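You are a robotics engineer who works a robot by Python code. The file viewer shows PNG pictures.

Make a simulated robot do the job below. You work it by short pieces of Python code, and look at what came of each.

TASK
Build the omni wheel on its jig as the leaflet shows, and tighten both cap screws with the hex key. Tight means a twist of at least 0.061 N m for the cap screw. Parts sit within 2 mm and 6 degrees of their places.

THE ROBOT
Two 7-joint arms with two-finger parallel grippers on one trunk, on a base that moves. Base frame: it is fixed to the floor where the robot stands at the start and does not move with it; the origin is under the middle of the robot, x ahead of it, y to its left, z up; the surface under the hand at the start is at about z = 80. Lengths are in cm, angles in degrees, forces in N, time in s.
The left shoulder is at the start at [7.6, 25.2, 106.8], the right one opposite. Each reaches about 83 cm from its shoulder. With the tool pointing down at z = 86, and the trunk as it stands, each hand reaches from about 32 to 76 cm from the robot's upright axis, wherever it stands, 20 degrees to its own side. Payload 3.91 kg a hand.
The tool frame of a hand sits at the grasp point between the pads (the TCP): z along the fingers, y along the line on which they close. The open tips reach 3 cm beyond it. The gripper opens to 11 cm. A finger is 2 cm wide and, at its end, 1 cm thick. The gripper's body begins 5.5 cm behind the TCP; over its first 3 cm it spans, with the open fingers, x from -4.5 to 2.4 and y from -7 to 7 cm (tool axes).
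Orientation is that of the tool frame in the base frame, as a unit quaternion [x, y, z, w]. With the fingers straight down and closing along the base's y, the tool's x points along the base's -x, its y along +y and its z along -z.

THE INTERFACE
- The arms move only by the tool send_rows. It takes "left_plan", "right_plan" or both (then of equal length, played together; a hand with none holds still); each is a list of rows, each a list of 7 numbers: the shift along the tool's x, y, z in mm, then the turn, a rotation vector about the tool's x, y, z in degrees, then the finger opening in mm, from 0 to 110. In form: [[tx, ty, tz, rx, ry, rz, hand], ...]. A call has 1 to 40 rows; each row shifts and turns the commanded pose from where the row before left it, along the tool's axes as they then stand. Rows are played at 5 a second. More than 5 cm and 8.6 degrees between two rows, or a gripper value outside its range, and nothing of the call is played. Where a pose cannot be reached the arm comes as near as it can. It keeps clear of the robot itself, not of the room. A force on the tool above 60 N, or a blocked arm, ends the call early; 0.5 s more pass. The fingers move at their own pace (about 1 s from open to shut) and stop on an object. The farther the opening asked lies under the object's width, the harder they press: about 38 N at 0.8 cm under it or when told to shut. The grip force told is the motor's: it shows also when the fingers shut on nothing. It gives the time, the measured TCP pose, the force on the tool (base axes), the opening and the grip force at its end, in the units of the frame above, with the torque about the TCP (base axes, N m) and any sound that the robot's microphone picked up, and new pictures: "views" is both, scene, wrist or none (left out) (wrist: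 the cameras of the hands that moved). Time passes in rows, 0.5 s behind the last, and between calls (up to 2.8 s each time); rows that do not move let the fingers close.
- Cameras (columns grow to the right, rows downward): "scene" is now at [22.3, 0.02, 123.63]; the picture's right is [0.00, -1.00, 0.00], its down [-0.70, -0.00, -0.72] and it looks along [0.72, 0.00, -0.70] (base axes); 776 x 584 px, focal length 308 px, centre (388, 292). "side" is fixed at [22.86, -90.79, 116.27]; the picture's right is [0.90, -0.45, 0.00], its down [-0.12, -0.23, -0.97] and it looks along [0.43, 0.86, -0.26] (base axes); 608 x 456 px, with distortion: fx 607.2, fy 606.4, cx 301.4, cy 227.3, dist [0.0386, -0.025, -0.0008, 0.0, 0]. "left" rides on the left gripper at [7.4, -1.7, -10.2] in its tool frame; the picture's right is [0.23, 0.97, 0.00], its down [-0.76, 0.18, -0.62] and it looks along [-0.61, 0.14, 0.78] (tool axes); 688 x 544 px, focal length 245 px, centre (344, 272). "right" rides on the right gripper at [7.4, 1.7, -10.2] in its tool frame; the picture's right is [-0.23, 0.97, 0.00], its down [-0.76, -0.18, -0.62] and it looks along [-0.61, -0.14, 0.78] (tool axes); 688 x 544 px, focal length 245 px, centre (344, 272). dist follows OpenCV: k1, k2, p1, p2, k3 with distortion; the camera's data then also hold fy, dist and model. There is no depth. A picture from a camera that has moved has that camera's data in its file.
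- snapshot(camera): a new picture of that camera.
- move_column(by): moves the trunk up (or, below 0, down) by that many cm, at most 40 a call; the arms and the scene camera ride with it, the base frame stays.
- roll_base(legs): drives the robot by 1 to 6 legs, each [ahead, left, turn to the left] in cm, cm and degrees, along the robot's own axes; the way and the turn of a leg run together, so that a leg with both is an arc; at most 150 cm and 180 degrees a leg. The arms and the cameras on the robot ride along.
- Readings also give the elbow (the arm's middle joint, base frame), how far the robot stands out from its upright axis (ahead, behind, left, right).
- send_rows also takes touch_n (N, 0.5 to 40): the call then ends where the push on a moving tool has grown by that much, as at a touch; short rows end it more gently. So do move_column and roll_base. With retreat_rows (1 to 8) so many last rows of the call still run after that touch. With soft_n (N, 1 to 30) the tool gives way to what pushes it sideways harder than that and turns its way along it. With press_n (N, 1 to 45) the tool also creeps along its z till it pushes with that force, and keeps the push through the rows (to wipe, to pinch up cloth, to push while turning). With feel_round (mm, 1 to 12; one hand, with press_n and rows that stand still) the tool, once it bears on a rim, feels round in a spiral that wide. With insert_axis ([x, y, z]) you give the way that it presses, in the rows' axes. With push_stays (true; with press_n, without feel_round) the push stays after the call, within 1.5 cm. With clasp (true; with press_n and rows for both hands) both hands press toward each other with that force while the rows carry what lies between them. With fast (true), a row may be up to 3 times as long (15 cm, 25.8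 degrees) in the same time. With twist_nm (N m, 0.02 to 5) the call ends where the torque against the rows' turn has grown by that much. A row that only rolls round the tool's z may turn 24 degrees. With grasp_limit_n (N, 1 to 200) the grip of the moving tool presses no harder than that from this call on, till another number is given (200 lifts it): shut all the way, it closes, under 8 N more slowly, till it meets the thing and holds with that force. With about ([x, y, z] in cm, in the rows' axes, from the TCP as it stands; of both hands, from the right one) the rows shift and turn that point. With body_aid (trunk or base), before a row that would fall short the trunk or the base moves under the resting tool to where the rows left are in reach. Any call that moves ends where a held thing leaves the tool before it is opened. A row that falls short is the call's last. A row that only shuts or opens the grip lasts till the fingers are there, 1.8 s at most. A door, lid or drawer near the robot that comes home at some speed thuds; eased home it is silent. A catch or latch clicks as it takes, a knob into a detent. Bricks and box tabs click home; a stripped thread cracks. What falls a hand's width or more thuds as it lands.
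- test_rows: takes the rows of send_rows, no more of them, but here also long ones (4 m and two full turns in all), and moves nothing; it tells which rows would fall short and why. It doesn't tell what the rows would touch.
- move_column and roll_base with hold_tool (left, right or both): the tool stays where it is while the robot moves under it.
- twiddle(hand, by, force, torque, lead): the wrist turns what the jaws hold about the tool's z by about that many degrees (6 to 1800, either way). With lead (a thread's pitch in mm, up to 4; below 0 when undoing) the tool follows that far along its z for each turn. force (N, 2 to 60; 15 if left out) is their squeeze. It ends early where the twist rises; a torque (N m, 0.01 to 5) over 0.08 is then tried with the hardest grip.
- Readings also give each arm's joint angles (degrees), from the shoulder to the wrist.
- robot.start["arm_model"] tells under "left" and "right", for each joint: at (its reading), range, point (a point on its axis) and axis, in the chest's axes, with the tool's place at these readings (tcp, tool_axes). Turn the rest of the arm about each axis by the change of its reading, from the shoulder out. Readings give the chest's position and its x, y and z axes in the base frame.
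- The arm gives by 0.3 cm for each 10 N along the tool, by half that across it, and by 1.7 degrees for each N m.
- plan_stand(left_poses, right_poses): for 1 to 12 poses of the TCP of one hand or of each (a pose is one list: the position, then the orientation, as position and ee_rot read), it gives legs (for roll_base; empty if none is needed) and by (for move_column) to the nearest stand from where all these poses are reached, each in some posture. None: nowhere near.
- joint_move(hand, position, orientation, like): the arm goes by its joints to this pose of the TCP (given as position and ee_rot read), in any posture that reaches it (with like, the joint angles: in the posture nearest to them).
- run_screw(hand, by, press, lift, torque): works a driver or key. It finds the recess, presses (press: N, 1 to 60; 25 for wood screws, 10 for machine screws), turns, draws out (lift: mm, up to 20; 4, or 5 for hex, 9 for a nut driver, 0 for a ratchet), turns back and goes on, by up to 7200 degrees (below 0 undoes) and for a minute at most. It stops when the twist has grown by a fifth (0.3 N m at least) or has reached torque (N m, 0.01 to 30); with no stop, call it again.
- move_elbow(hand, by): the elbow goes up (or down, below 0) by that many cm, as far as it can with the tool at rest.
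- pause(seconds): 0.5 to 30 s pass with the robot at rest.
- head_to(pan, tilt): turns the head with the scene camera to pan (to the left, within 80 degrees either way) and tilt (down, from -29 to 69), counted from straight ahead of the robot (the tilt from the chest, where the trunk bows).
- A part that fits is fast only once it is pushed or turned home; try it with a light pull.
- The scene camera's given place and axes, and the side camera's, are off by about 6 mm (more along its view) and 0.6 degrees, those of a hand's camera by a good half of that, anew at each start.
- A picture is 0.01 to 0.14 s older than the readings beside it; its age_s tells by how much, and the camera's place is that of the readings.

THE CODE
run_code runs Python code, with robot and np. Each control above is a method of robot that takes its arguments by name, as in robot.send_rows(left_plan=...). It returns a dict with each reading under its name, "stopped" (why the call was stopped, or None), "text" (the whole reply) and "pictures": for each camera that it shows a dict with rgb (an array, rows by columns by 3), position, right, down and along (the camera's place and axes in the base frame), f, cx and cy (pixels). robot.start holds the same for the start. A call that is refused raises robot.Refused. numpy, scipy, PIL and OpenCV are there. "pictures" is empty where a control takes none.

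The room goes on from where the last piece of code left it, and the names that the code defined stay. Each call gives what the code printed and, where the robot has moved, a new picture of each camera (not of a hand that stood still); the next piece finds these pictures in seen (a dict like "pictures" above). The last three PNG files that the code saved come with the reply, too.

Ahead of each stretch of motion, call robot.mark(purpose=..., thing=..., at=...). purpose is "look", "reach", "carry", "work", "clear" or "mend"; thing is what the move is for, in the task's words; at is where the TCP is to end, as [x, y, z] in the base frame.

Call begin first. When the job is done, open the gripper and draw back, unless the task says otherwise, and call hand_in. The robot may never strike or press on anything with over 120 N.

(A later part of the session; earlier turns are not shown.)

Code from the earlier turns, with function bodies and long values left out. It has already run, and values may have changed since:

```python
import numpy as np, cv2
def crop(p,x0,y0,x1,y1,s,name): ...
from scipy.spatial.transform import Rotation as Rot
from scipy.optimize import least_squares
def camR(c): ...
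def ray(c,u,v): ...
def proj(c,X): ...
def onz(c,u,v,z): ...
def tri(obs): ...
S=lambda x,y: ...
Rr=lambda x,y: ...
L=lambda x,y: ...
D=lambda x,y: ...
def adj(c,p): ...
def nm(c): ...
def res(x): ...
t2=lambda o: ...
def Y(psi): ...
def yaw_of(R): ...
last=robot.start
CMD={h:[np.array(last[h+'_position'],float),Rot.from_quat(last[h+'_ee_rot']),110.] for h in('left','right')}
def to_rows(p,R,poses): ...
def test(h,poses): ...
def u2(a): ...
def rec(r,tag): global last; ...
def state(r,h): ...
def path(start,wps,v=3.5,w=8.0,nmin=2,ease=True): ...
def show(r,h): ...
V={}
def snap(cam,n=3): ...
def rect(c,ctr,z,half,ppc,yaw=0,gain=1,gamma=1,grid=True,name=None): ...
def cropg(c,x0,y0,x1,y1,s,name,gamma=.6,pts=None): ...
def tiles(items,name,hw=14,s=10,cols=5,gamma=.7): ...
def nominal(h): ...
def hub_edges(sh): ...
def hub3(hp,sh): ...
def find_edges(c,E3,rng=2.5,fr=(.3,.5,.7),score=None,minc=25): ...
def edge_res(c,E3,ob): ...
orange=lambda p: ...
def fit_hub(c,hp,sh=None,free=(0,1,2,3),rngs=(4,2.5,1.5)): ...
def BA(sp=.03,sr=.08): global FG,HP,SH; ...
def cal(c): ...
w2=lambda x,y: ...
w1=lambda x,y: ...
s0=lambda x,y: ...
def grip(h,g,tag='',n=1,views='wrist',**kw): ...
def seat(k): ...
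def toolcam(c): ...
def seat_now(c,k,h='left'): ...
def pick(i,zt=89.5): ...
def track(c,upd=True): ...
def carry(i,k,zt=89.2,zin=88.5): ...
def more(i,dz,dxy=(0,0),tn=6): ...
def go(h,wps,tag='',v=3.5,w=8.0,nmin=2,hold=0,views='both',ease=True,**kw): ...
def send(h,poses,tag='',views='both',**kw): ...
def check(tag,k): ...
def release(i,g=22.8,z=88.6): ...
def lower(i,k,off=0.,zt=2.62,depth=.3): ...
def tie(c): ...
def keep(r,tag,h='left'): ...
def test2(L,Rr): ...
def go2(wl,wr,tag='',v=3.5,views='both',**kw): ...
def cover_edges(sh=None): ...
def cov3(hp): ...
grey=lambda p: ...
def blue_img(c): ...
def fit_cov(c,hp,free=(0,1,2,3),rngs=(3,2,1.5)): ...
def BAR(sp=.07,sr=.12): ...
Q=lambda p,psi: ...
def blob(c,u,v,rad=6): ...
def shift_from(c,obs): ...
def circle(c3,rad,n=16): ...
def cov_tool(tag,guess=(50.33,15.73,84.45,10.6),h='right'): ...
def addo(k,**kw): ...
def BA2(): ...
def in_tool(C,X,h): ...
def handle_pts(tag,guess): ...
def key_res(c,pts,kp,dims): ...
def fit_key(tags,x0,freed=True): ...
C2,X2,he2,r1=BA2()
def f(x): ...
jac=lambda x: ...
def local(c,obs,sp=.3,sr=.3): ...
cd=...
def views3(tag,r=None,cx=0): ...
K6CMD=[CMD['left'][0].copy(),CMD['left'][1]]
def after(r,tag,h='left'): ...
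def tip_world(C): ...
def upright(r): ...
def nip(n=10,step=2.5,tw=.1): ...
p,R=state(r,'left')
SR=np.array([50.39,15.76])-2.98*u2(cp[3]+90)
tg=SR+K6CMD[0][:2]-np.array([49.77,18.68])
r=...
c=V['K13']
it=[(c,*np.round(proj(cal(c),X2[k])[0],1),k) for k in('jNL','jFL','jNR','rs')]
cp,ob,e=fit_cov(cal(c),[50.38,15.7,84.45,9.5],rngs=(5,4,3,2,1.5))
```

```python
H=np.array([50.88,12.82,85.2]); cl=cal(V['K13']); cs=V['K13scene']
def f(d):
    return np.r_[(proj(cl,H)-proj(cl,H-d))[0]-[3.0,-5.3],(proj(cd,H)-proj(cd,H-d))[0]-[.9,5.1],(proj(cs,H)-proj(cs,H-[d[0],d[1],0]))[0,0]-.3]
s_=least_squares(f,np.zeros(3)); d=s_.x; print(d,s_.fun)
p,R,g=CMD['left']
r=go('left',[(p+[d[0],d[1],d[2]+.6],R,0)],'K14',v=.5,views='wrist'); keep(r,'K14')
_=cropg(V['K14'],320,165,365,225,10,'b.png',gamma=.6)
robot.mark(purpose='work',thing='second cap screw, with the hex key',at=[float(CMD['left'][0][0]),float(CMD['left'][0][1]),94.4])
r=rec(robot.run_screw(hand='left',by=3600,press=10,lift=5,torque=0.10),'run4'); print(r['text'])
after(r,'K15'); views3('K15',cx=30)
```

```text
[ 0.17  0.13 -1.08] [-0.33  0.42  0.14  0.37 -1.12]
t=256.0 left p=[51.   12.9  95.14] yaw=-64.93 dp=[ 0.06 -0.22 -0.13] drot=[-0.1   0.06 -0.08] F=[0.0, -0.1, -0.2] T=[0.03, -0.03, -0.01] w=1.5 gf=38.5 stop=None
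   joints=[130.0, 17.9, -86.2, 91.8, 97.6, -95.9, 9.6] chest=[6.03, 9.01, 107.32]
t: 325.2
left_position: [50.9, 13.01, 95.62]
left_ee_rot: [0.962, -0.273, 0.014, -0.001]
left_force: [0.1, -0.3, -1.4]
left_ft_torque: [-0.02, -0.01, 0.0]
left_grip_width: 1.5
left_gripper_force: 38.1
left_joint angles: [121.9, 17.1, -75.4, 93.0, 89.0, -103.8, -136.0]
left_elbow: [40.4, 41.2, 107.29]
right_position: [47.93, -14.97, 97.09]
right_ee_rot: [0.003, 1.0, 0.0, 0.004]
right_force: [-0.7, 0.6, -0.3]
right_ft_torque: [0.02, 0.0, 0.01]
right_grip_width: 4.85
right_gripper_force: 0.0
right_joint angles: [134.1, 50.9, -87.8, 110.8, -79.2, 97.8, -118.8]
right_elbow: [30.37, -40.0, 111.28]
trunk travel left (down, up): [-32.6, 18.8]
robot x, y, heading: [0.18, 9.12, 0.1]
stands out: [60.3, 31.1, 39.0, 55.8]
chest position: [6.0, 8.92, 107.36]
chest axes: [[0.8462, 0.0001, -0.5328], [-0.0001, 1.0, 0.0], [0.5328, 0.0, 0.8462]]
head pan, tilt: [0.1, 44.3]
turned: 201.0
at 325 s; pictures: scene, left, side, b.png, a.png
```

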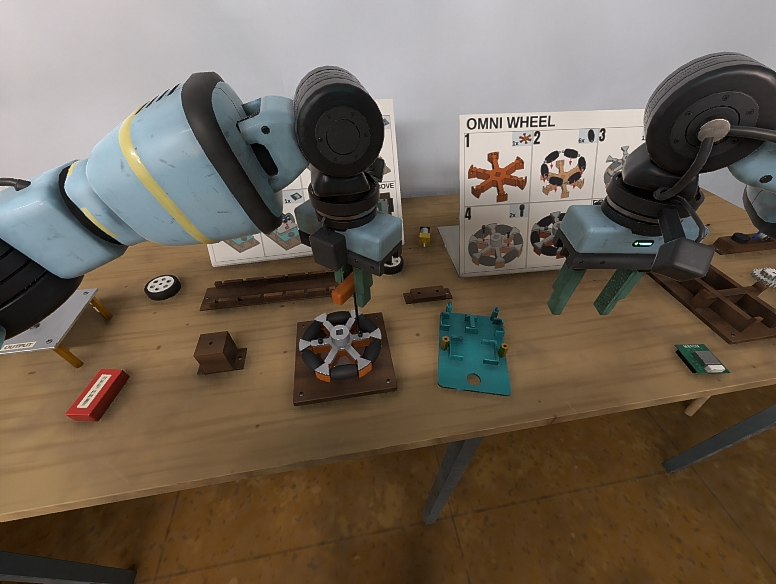

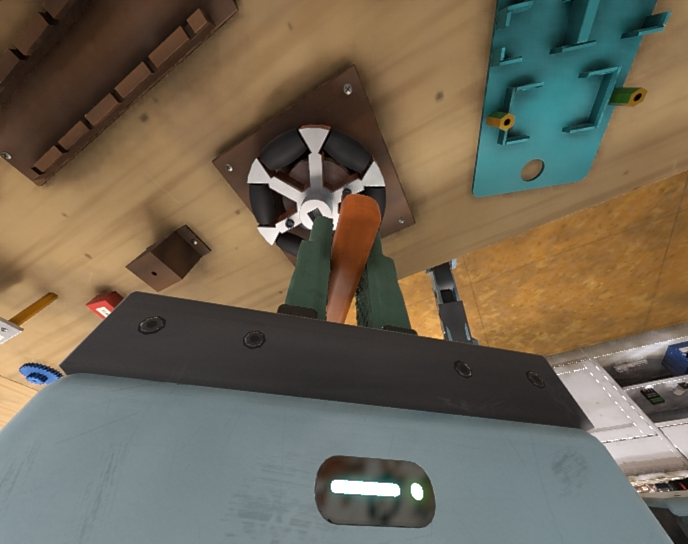

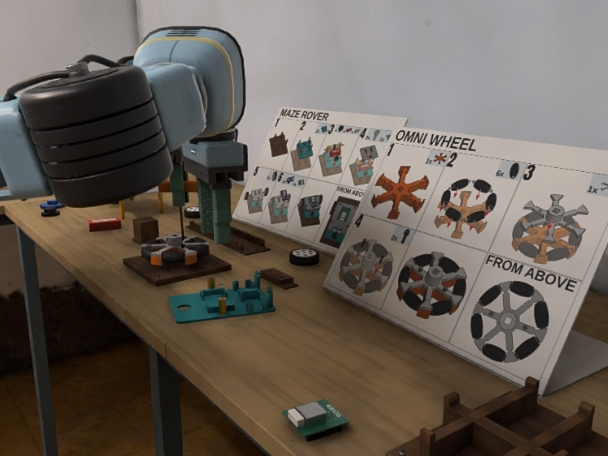

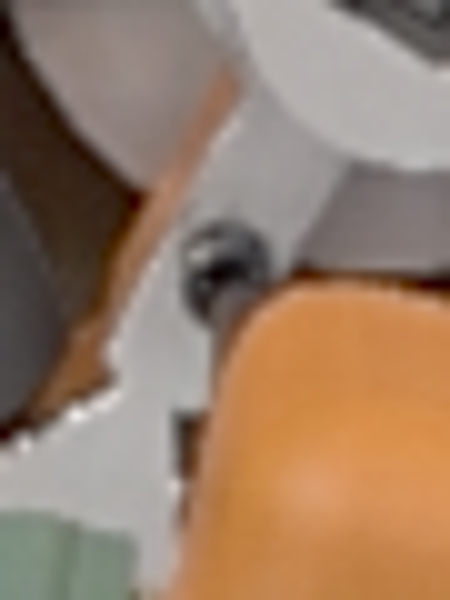

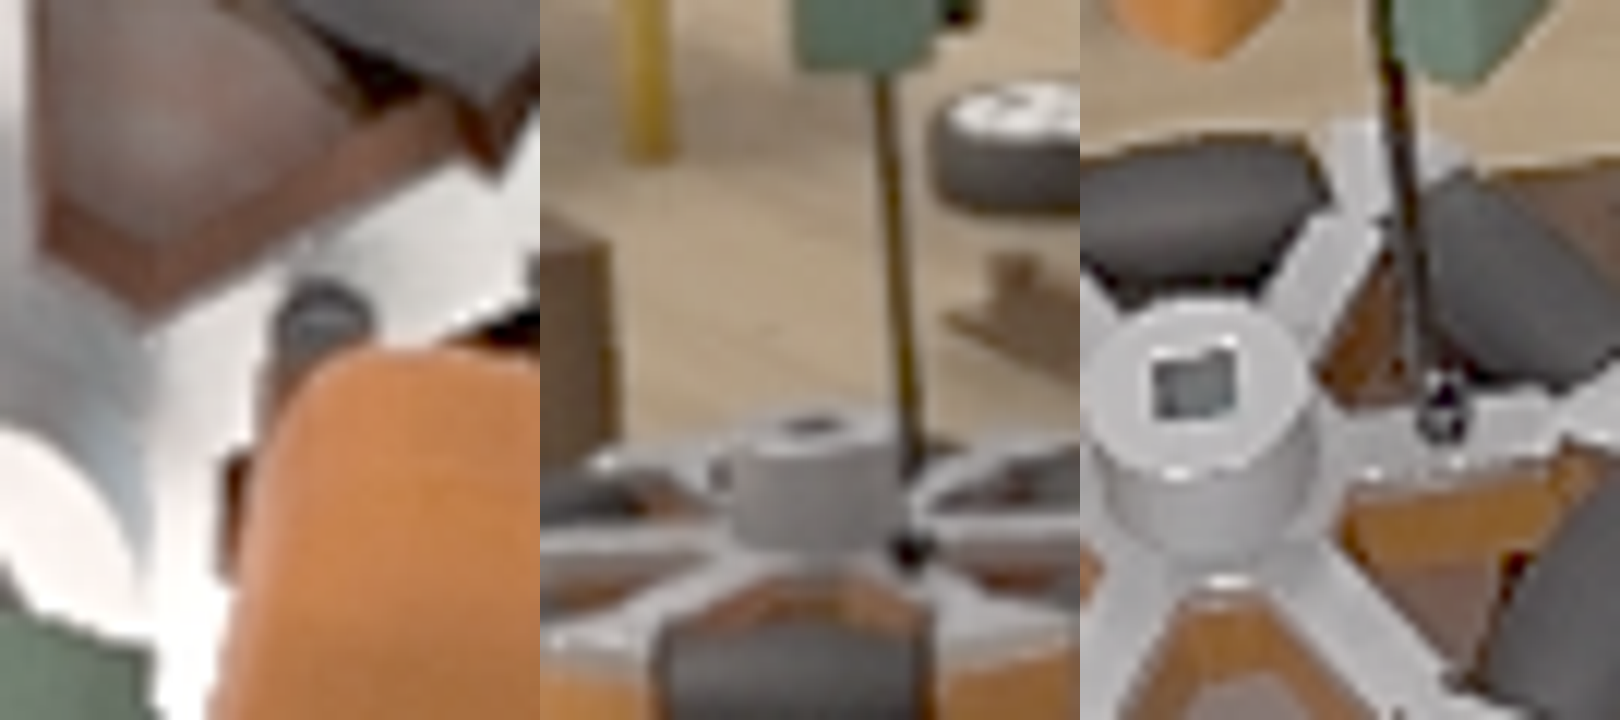

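```python
def recentre(tag,dl,ds,dsc,gap=.55,H=np.array([50.88,12.82,85.1])):
    cl=cal(V[tag]); cs=V[tag+'scene']
    def f(d): return np.r_[(proj(cl,H)-proj(cl,H-d))[0]-dl,(proj(cd,H)-proj(cd,H-d))[0]-ds,(proj(cs,H)-proj(cs,H-[d[0],d[1],0]))[0,0]-dsc]
    s_=least_squares(f,np.zeros(3)); d=s_.x; print(d,s_.fun)
    p,R=state(last,'left'); rv=np.degrees((R.inv()*Y(yaw_of(R))).as_rotvec()); t=R.inv().apply(d+[0,0,gap])*10
    q=rec(robot.send_rows(left_plan=[[*map(float,t/2),*map(float,rv/2),0]]*2,about=[0,0,9.7],views='wrist'),'up'); keep(q,tag+'u')
    _=cropg(V[tag+'u'],320,165,365,225,10,'b.png',gamma=.6); print(state(q,'left')[0],state(q,'left')[1].apply([0,0,1]))
recentre('K15',[3.4,-3.0],[-.1,4.8],1.5)
r=rec(robot.run_screw(hand='left',by=3600,press=10,lift=5,torque=0.10),'run5')
def brief(r): print({k:v for k,v in r.items() if not k.startswith(('right','text','pict','chest'))},state(r,'left')[1].apply([0,0,1]))
brief(r); after(r,'K16'); views3('K16',cx=30)
```

```text
[-0.13 -0.25 -0.82] [-0.04  0.03  0.03  0.02  0.07]
[51.25 12.64 95.34] [ 0.  0. -1.]
{'stopped': 'the bit has slid off the head', 't': 379.9, 'left_position': [50.21, 12.69, 93.9], 'left_ee_rot': [0.202, 0.979, -0.007, -0.018], 'left_force': [-0.8, 0.5, -0.5], 'left_ft_torque': [0.02, -0.01, -0.01], 'left_grip_width': 1.5, 'left_gripper_force': 37.7, 'left_joint angles': [124.6, 17.5, -81.7, 92.1, 94.8, -99.1, 52.0], 'left_elbow': [40.19, 41.51, 107.97], 'trunk travel left (down, up)': [-32.6, 18.8], 'robot x, y, heading': [0.18, 9.12, 0.1], 'stands out': [55.7, 31.1, 38.9, 55.8], 'head pan, tilt': [0.1, 44.3], 'turned': 258.0} [-0.04 -0.01 -1.  ]
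at 380 s; pictures: scene, left, side, b.png, a.png
```

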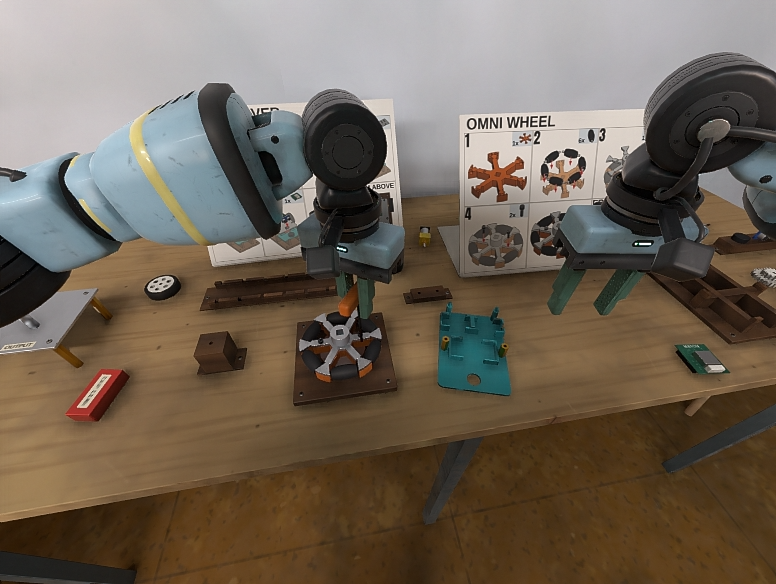

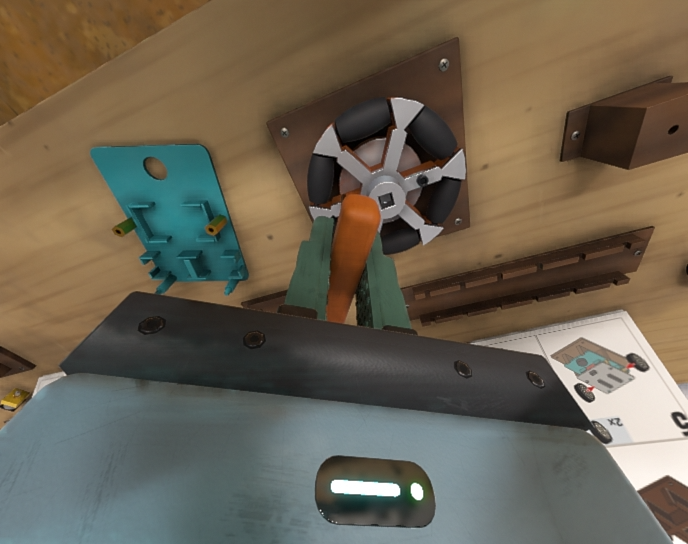

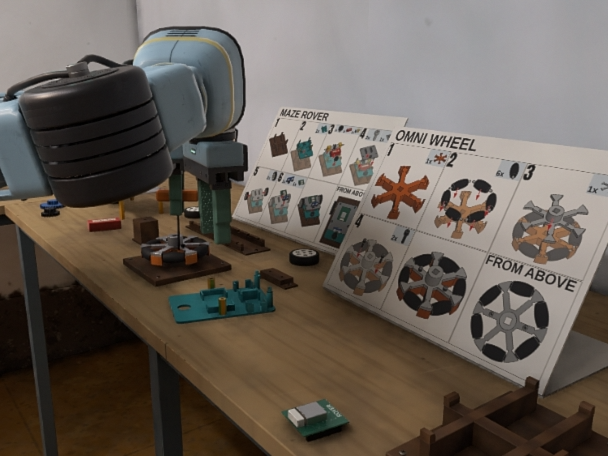

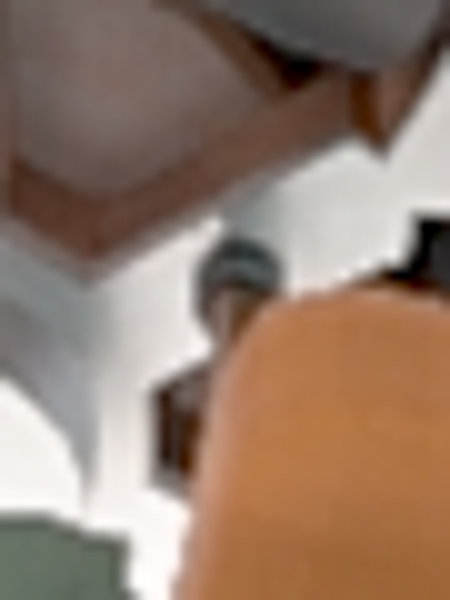

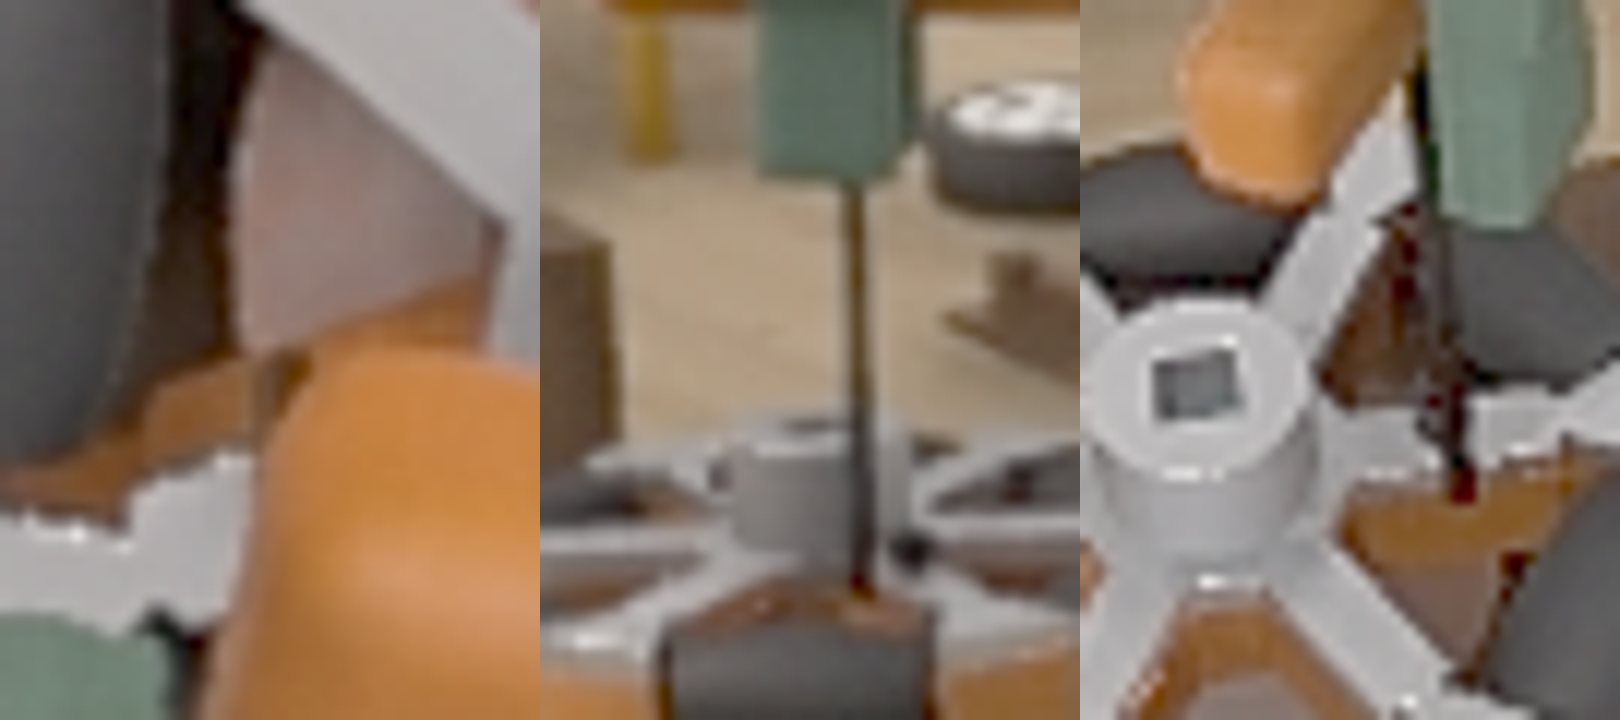

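```python
p,R=state(r,'left'); CMD['left']=[p,R,0.]
cp,ob,e=fit_cov(cal(V['K16']),[50.38,15.75,84.45,9.5],rngs=(5,4,3,2,1.5)); print(cp,len(ob),e)
H=np.r_[cp[:2]-2.98*u2(cp[3]+90),cp[2]+.62]; print(H)
TIPT=np.array([-.15,-.05,9.73]); PS0=80
tg=H+[0,0,.5]-Y(PS0).apply(TIPT)
robot.mark(purpose='mend',thing='hex key, back onto the second cap screw',at=[*map(float,tg)])
r=go('left',[(p+[0,0,1.5],R,0),(tg,Y(PS0),0)],'K17',v=.7); keep(r,'K17'); views3('K17',cx=30)
```

```text
[50.24 15.72 84.41 10.77] 104 0.22410336312646684
[50.79 12.79 85.03]
t=383.5 left p=[50.92 12.78 95.27] yaw=80.02 dp=[0.2  0.12 0.01] drot=[-0.03 -0.32  0.02] F=[-0.2, 0.0, 0.0] T=[0.01, 0.0, -0.03] w=1.5 gf=38.1 stop=None
   joints=[128.4, 17.7, -84.4, 92.1, 96.0, -97.0, 155.1] chest=[6.06, 8.91, 107.41]
at 384 s; pictures: scene, left, side, a.png
```

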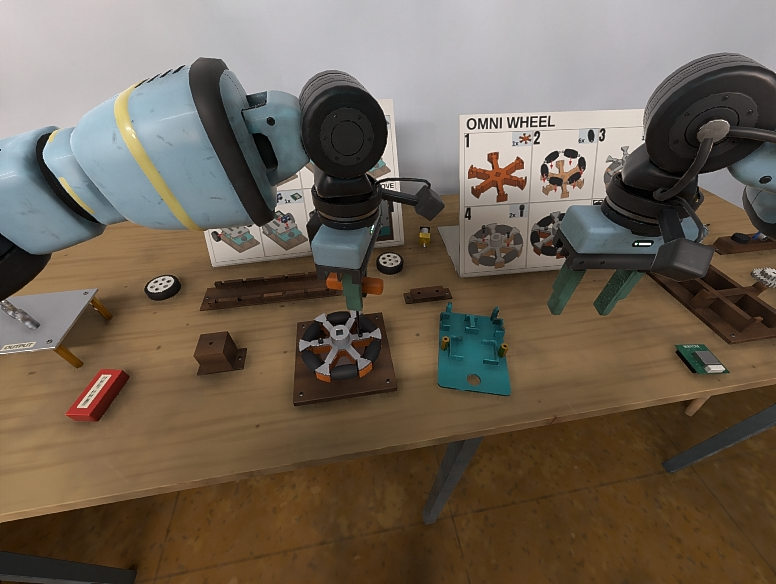

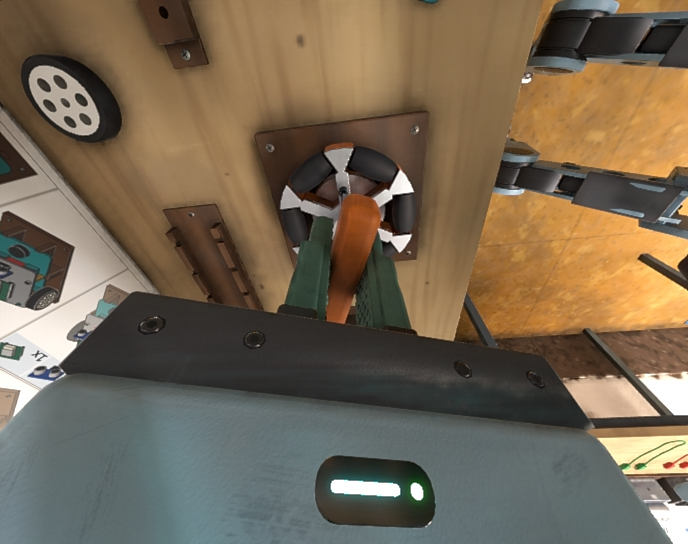

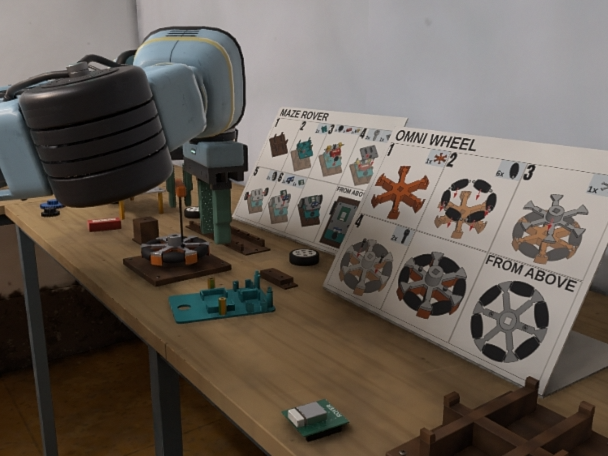

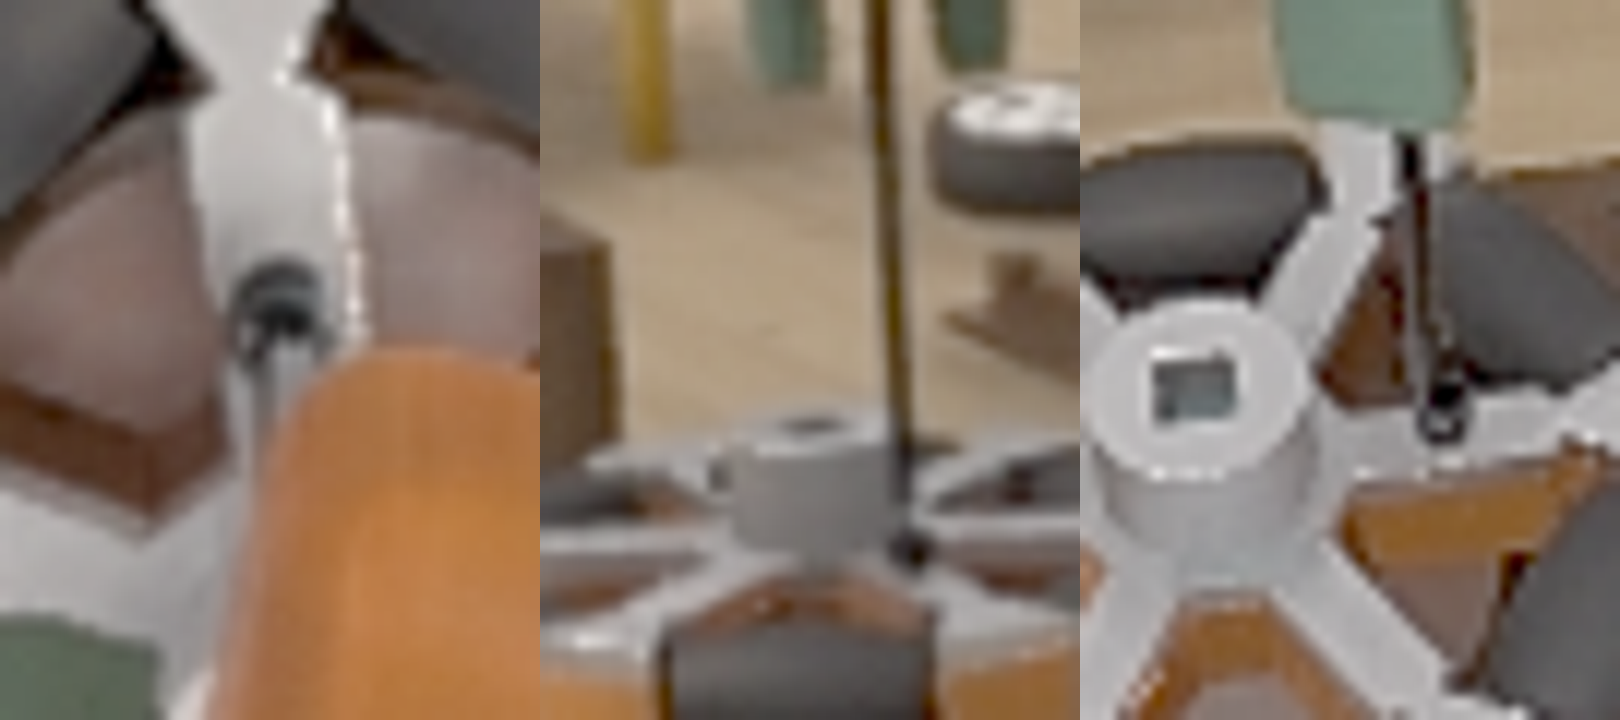

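```python
def offs(tag,dl,ds,dsc):
    cl=cal(V[tag]); cs=V[tag+'scene']
    def f(d): return np.r_[(proj(cl,H)-proj(cl,H-d))[0]-dl,(proj(cd,H)-proj(cd,H-d))[0]-ds,.7*((proj(cs,H)-proj(cs,H-[d[0],d[1],0]))[0,0]-dsc)]
    s_=least_squares(f,np.zeros(3)); print(s_.x,s_.fun); return s_.x
d=offs('K17',[-.1,-3.5],[.5,3],1.3)
p,R,g=CMD['left']
robot.mark(purpose='work',thing='second cap screw, with the hex key',at=[float(p[0]+d[0]),float(p[1]+d[1]),94.5])
r=go('left',[(p+d+[0,0,.12],R,0)],'K18',v=.3,views='wrist'); keep(r,'K18')
def stroke(n,step,tag,press=6,tw=.1):
    y0=last['left_joint angles'][6]
    q=rec(robot.send_rows(left_plan=[[0,0,0,0,0,step,0]]*n,about=[*map(float,TIPT)],press_n=press,twist_nm=tw,views='wrist'),tag); keep(q,tag)
    p,R=state(q,'left'); print(q['t'],q['stopped'],p,'yaw',round(yaw_of(R),1),'turned',round(y0-q['left_joint angles'][6],1),q['left_force'],q['left_ft_torque'],R.apply([0,0,1]),q['left_joint angles']); return q
r=stroke(12,6,'K19')
views3('K19',cx=30); _=cropg(V['K18'],320,165,365,225,10,'b.png',gamma=.6)
```

```text
[ 0.02 -0.11 -0.51] [-0.03 -0.18 -0.08 -0.15 -0.39]
t=384.2 left p=[50.92 12.53 94.99] yaw=80.02 dp=[ 0.18 -0.01  0.12] drot=[-0.03 -0.32  0.02] F=[-0.3, 0.3, 0.2] T=[0.03, -0.05, -0.02] w=1.5 gf=38.4 stop=None
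   joints=[128.0, 17.6, -84.6, 92.1, 95.7, -96.7, 155.2] chest=[6.06, 8.92, 107.41]
387.1 None [50.85 12.76 94.67] yaw 7.8 turned 71.9 [0.9, 0.4, 4.0] [0.05, -0.01, -0.02] [ 0. -0. -1.] [124.8, 17.7, -81.0, 92.8, 92.9, -99.3, 83.3]
at 387 s; pictures: scene, left, side, a.png, b.png
```

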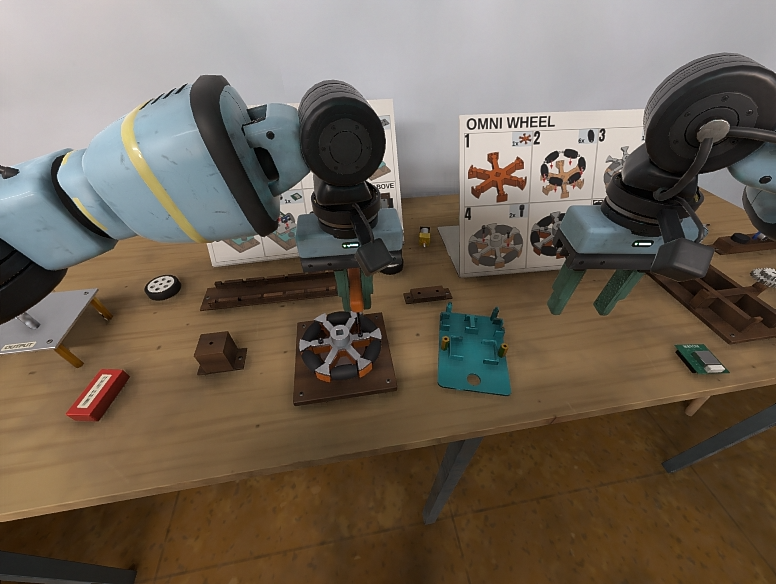

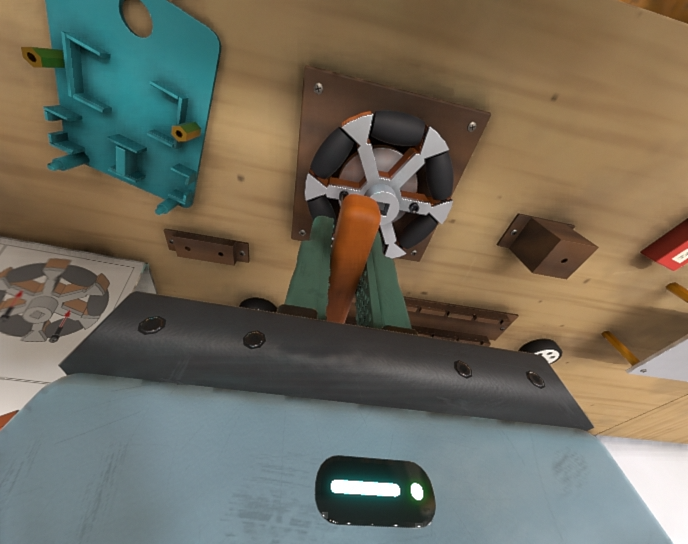

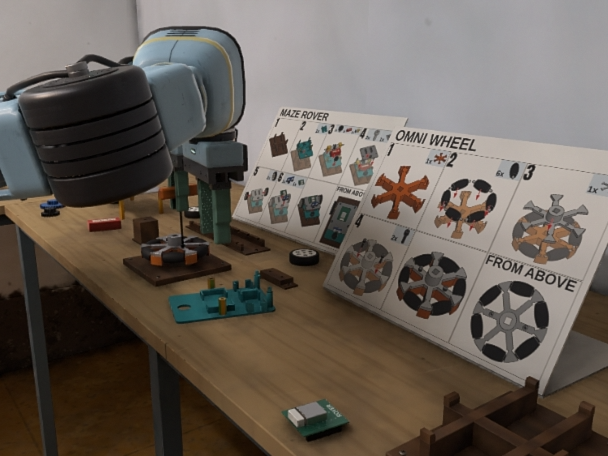

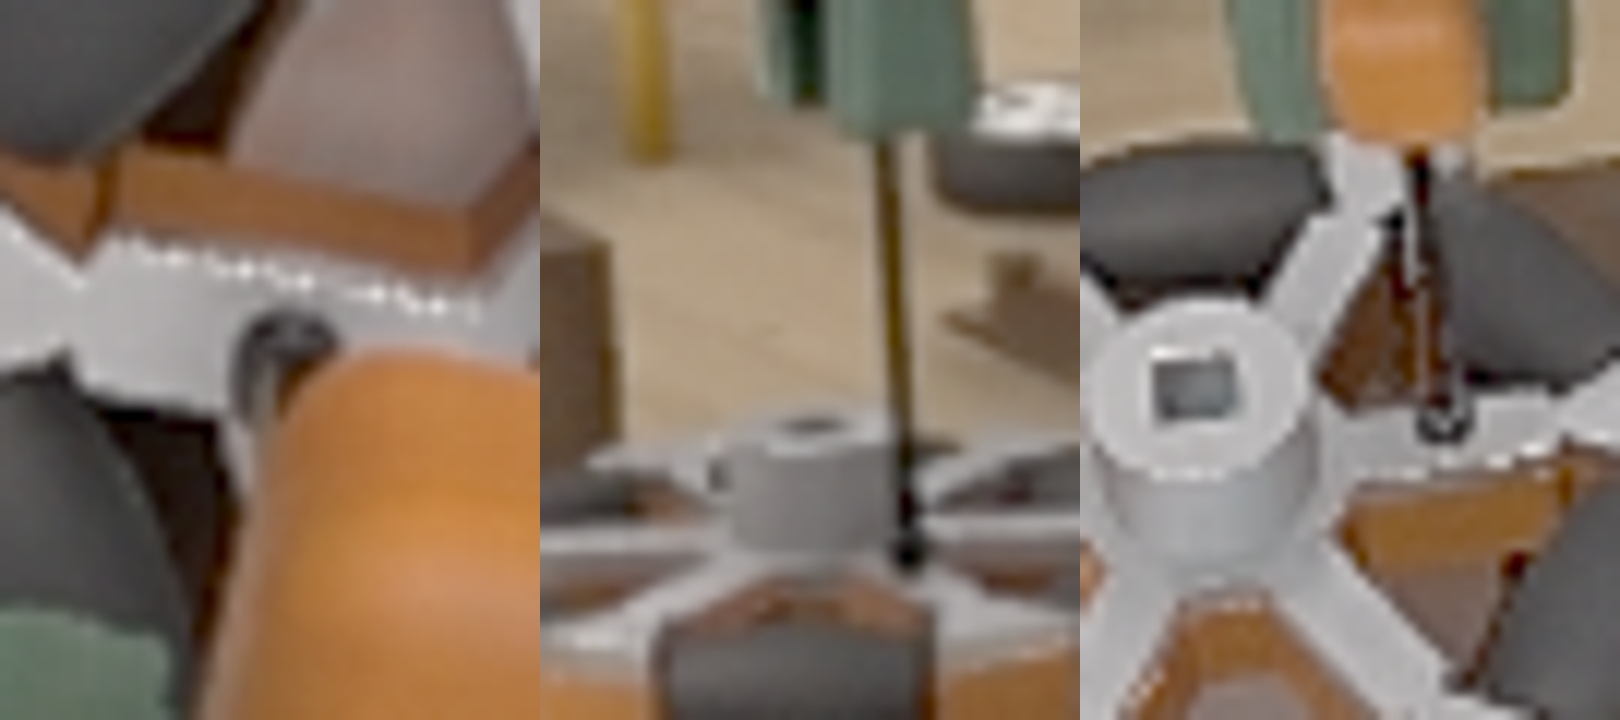

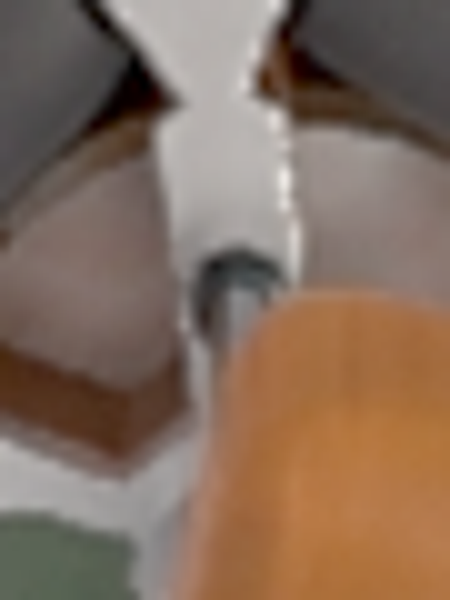

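```python
def depth(tag):
    cp,ob,e=fit_cov(cal(V[tag]),[50.38,15.75,84.45,10],rngs=(5,4,3,2,1.5)); p,R=state(V[tag]['r'],'left')
    tp=p+R.apply(TIPT); print(tag,cp,len(ob),round(e,2),'tip-hole',tp-np.r_[cp[:2]-2.98*u2(cp[3]+90),cp[2]]); return tp-np.r_[cp[:2]-2.98*u2(cp[3]+90),cp[2]]
r=stroke(27,8.444,'K20')
for t in('K9','K10','K17','K18','K19','K20'): depth(t)
views3('K20',cx=30)
```

```text
393.0 None [51.06 12.7  94.59] yaw 139.9 turned 228.2 [0.2, 1.1, 6.7] [0.0, 0.01, 0.0] [ 0.01 -0.   -1.  ] [120.2, 16.3, -75.0, 91.8, 88.2, -104.4, -144.9]
K9 [50.32 15.77 84.59  8.56] 116 0.23 tip-hole [-0.87  5.93  0.2 ]
K10 [50.39 15.98 84.48  8.61] 110 0.27 tip-hole [-0.88  5.93  0.18]
K17 [50.46 15.77 84.51 11.13] 74 0.25 tip-hole [0.01 0.06 1.03]
K18 [50.45 15.65 84.61 10.98] 74 0.19 tip-hole [ 0.03 -0.06  0.65]
K19 [50.5  15.68 84.54 10.87] 105 0.22 tip-hole [-0.01 -0.06  0.4 ]
K20 [50.41 15.75 84.48 10.69] 92 0.22 tip-hole [ 0.07 -0.01  0.38]
at 393 s; pictures: scene, left, side, a.png
```

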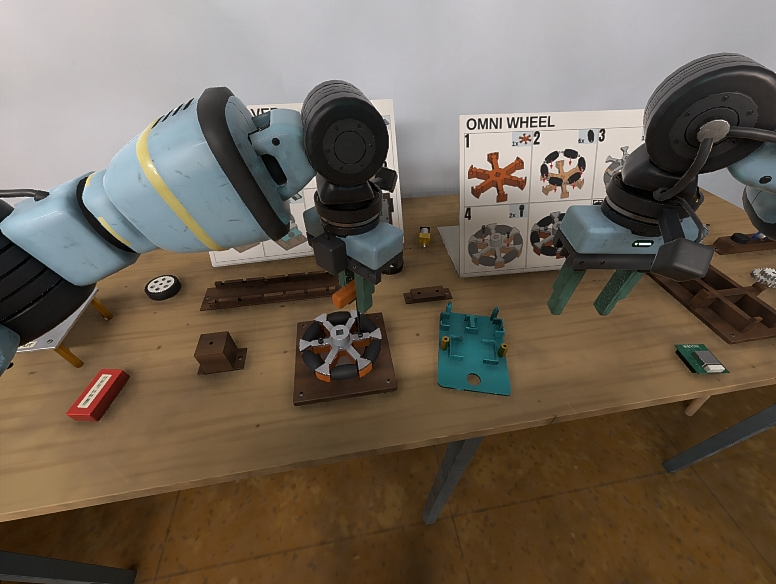

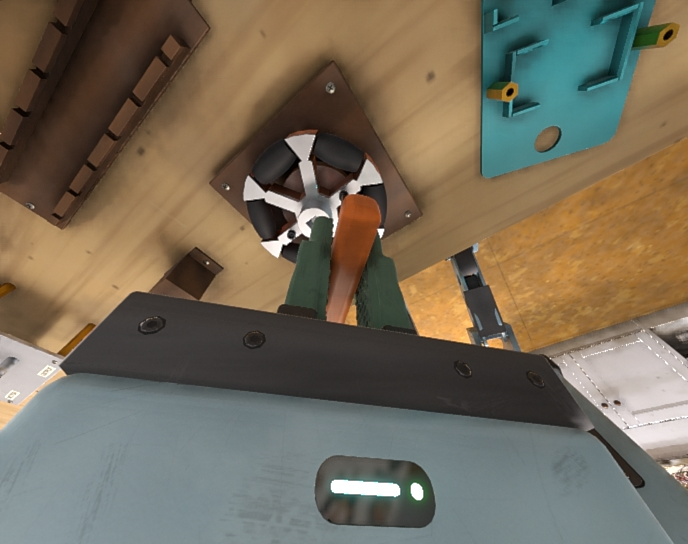

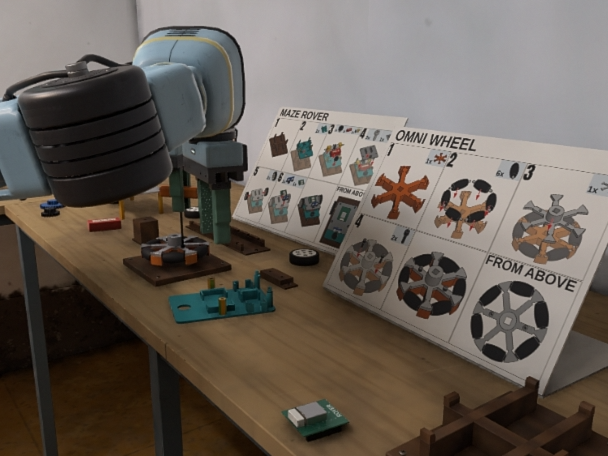

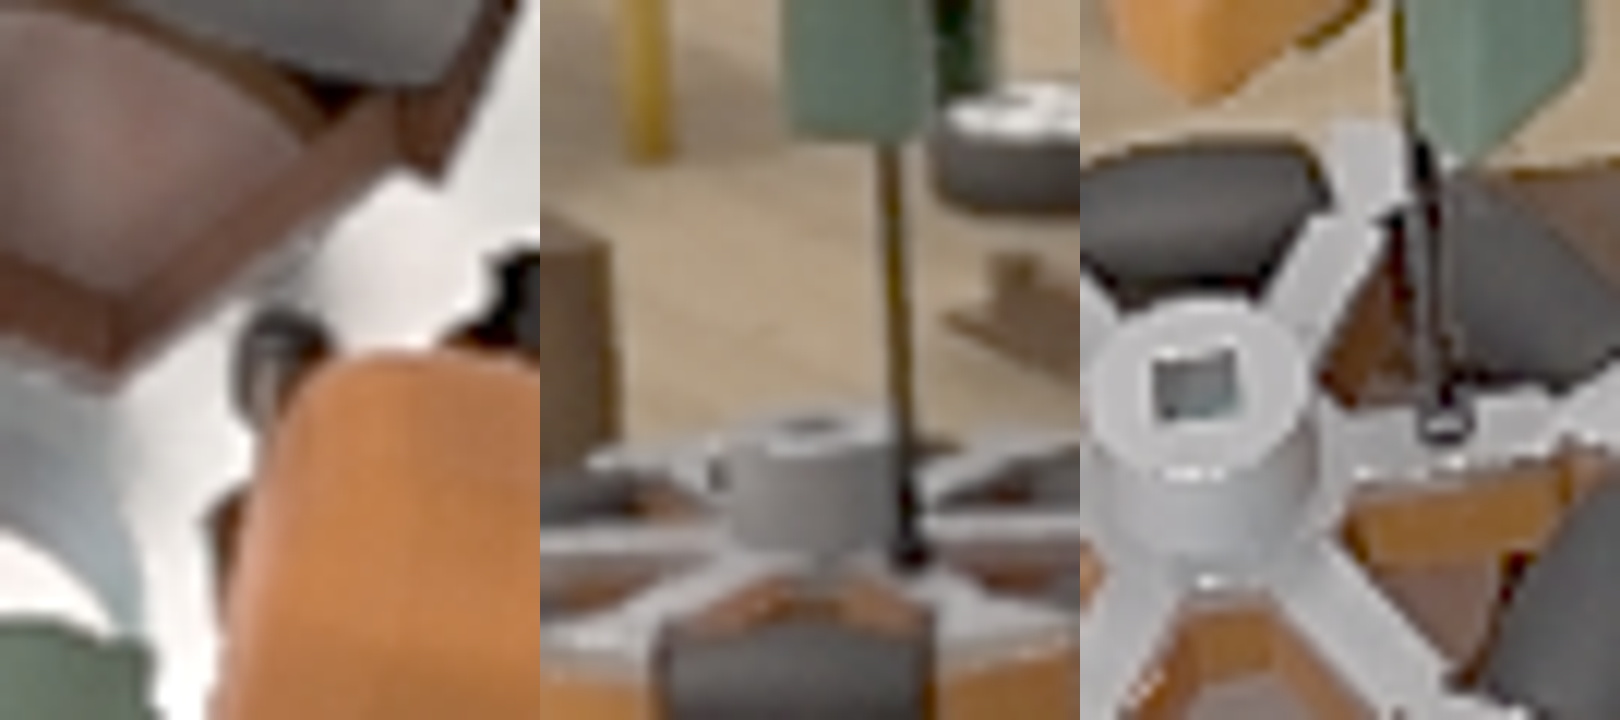

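```python
def rewind(tag):
    a=303; sh=(Rot.from_euler('z',a,degrees=True).apply(TIPT)-TIPT)*10
    rows=[[0,0,-1,0,0,-3,0],[0,0,-2.8,0,0,0,0],[0,0,-2.7,0,0,0,0]]+[[0,0,0,0,0,-s_,0] for s_ in [12]+[23]*12+[12]]+[[float(sh[0]),float(sh[1]),1.5,0,0,0,0]]
    q=rec(robot.send_rows(left_plan=rows,views='wrist'),tag); keep(q,tag); print(q['t'],q['stopped'],q['left_force'],q['left_joint angles']); return depth(tag)
e=rewind('K21'); views3('K21',cx=30)
```

```text
397.1 None [-0.3, -0.2, -0.2] [125.2, 17.2, -81.2, 92.0, 93.2, -99.5, 158.5]
K21 [50.38 15.62 84.52 10.  ] 78 0.2 tip-hole [ 0.07 -0.01  0.53]
at 397 s; pictures: scene, left, side, a.png
```

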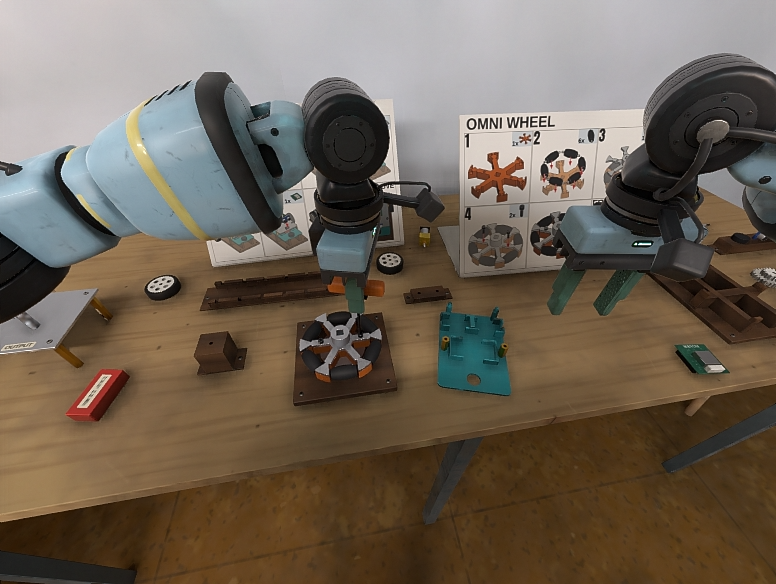

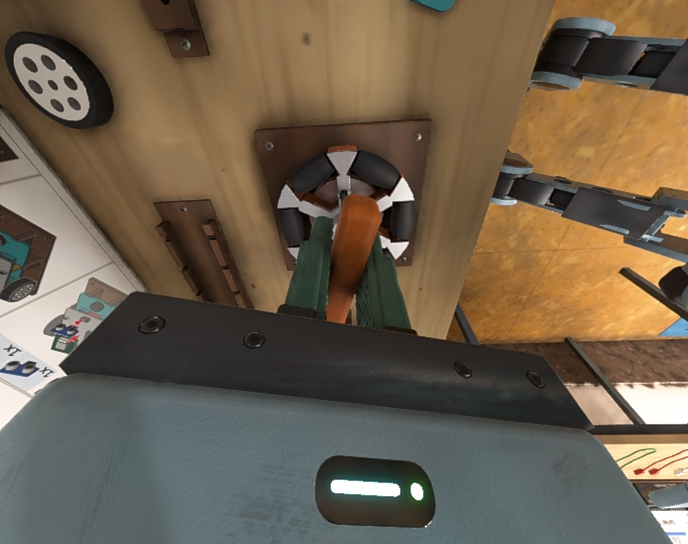

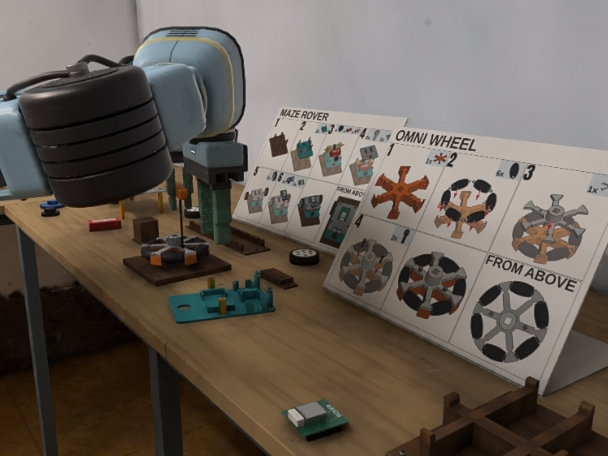

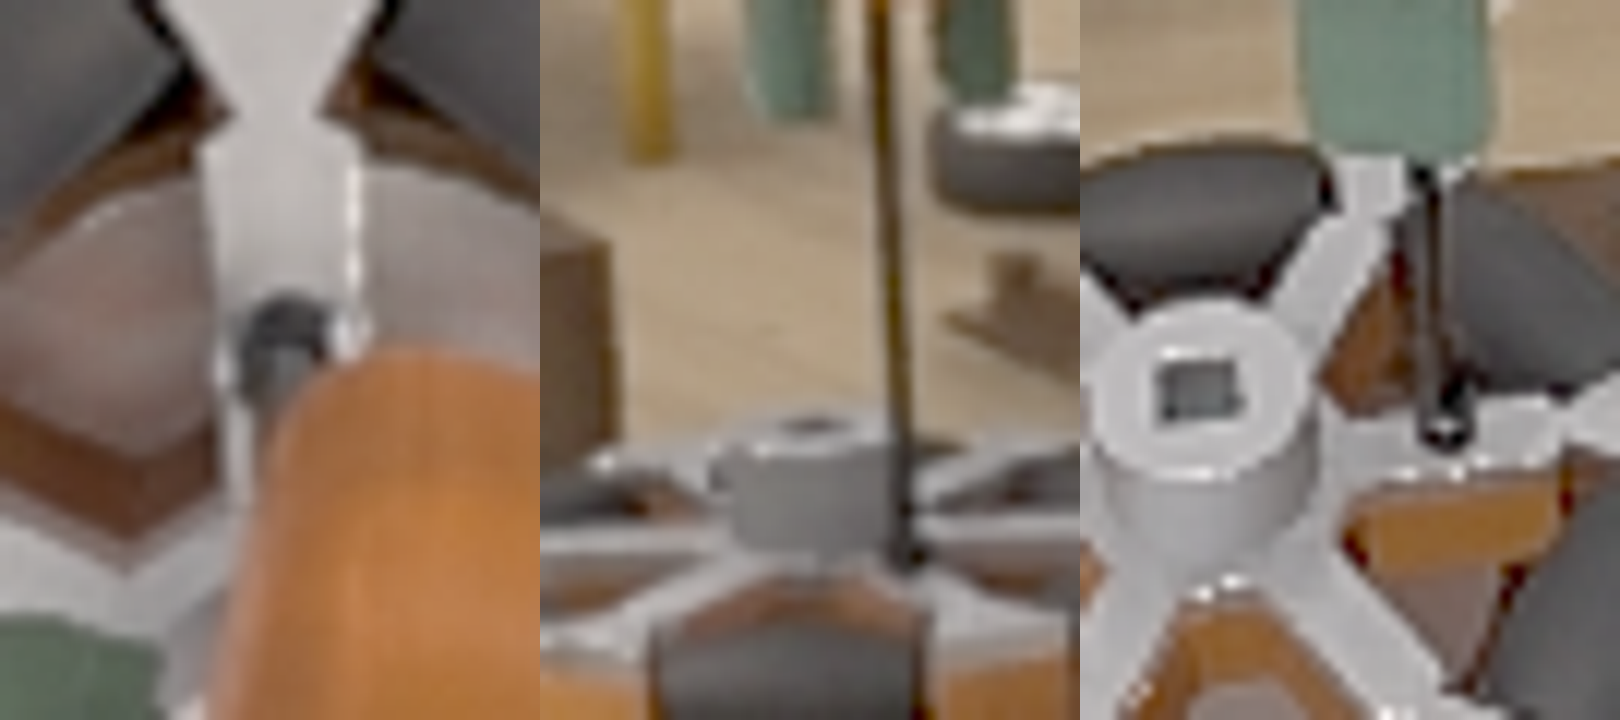

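```python
r=stroke(36,8.417,'K22'); e=depth('K22'); views3('K22',cx=30)
```

```text
404.7 None [51.   12.54 94.46] yaw 140.0 turned 303.3 [-0.4, 0.2, 6.1] [0.08, 0.04, 0.03] [ 0.01  0.   -1.  ] [119.6, 15.9, -74.3, 91.7, 87.6, -105.1, -144.8]
K22 [50.39 15.65 84.43 10.12] 94 0.2 tip-hole [ 0.05 -0.02  0.3 ]
at 405 s; pictures: scene, left, side, a.png
```

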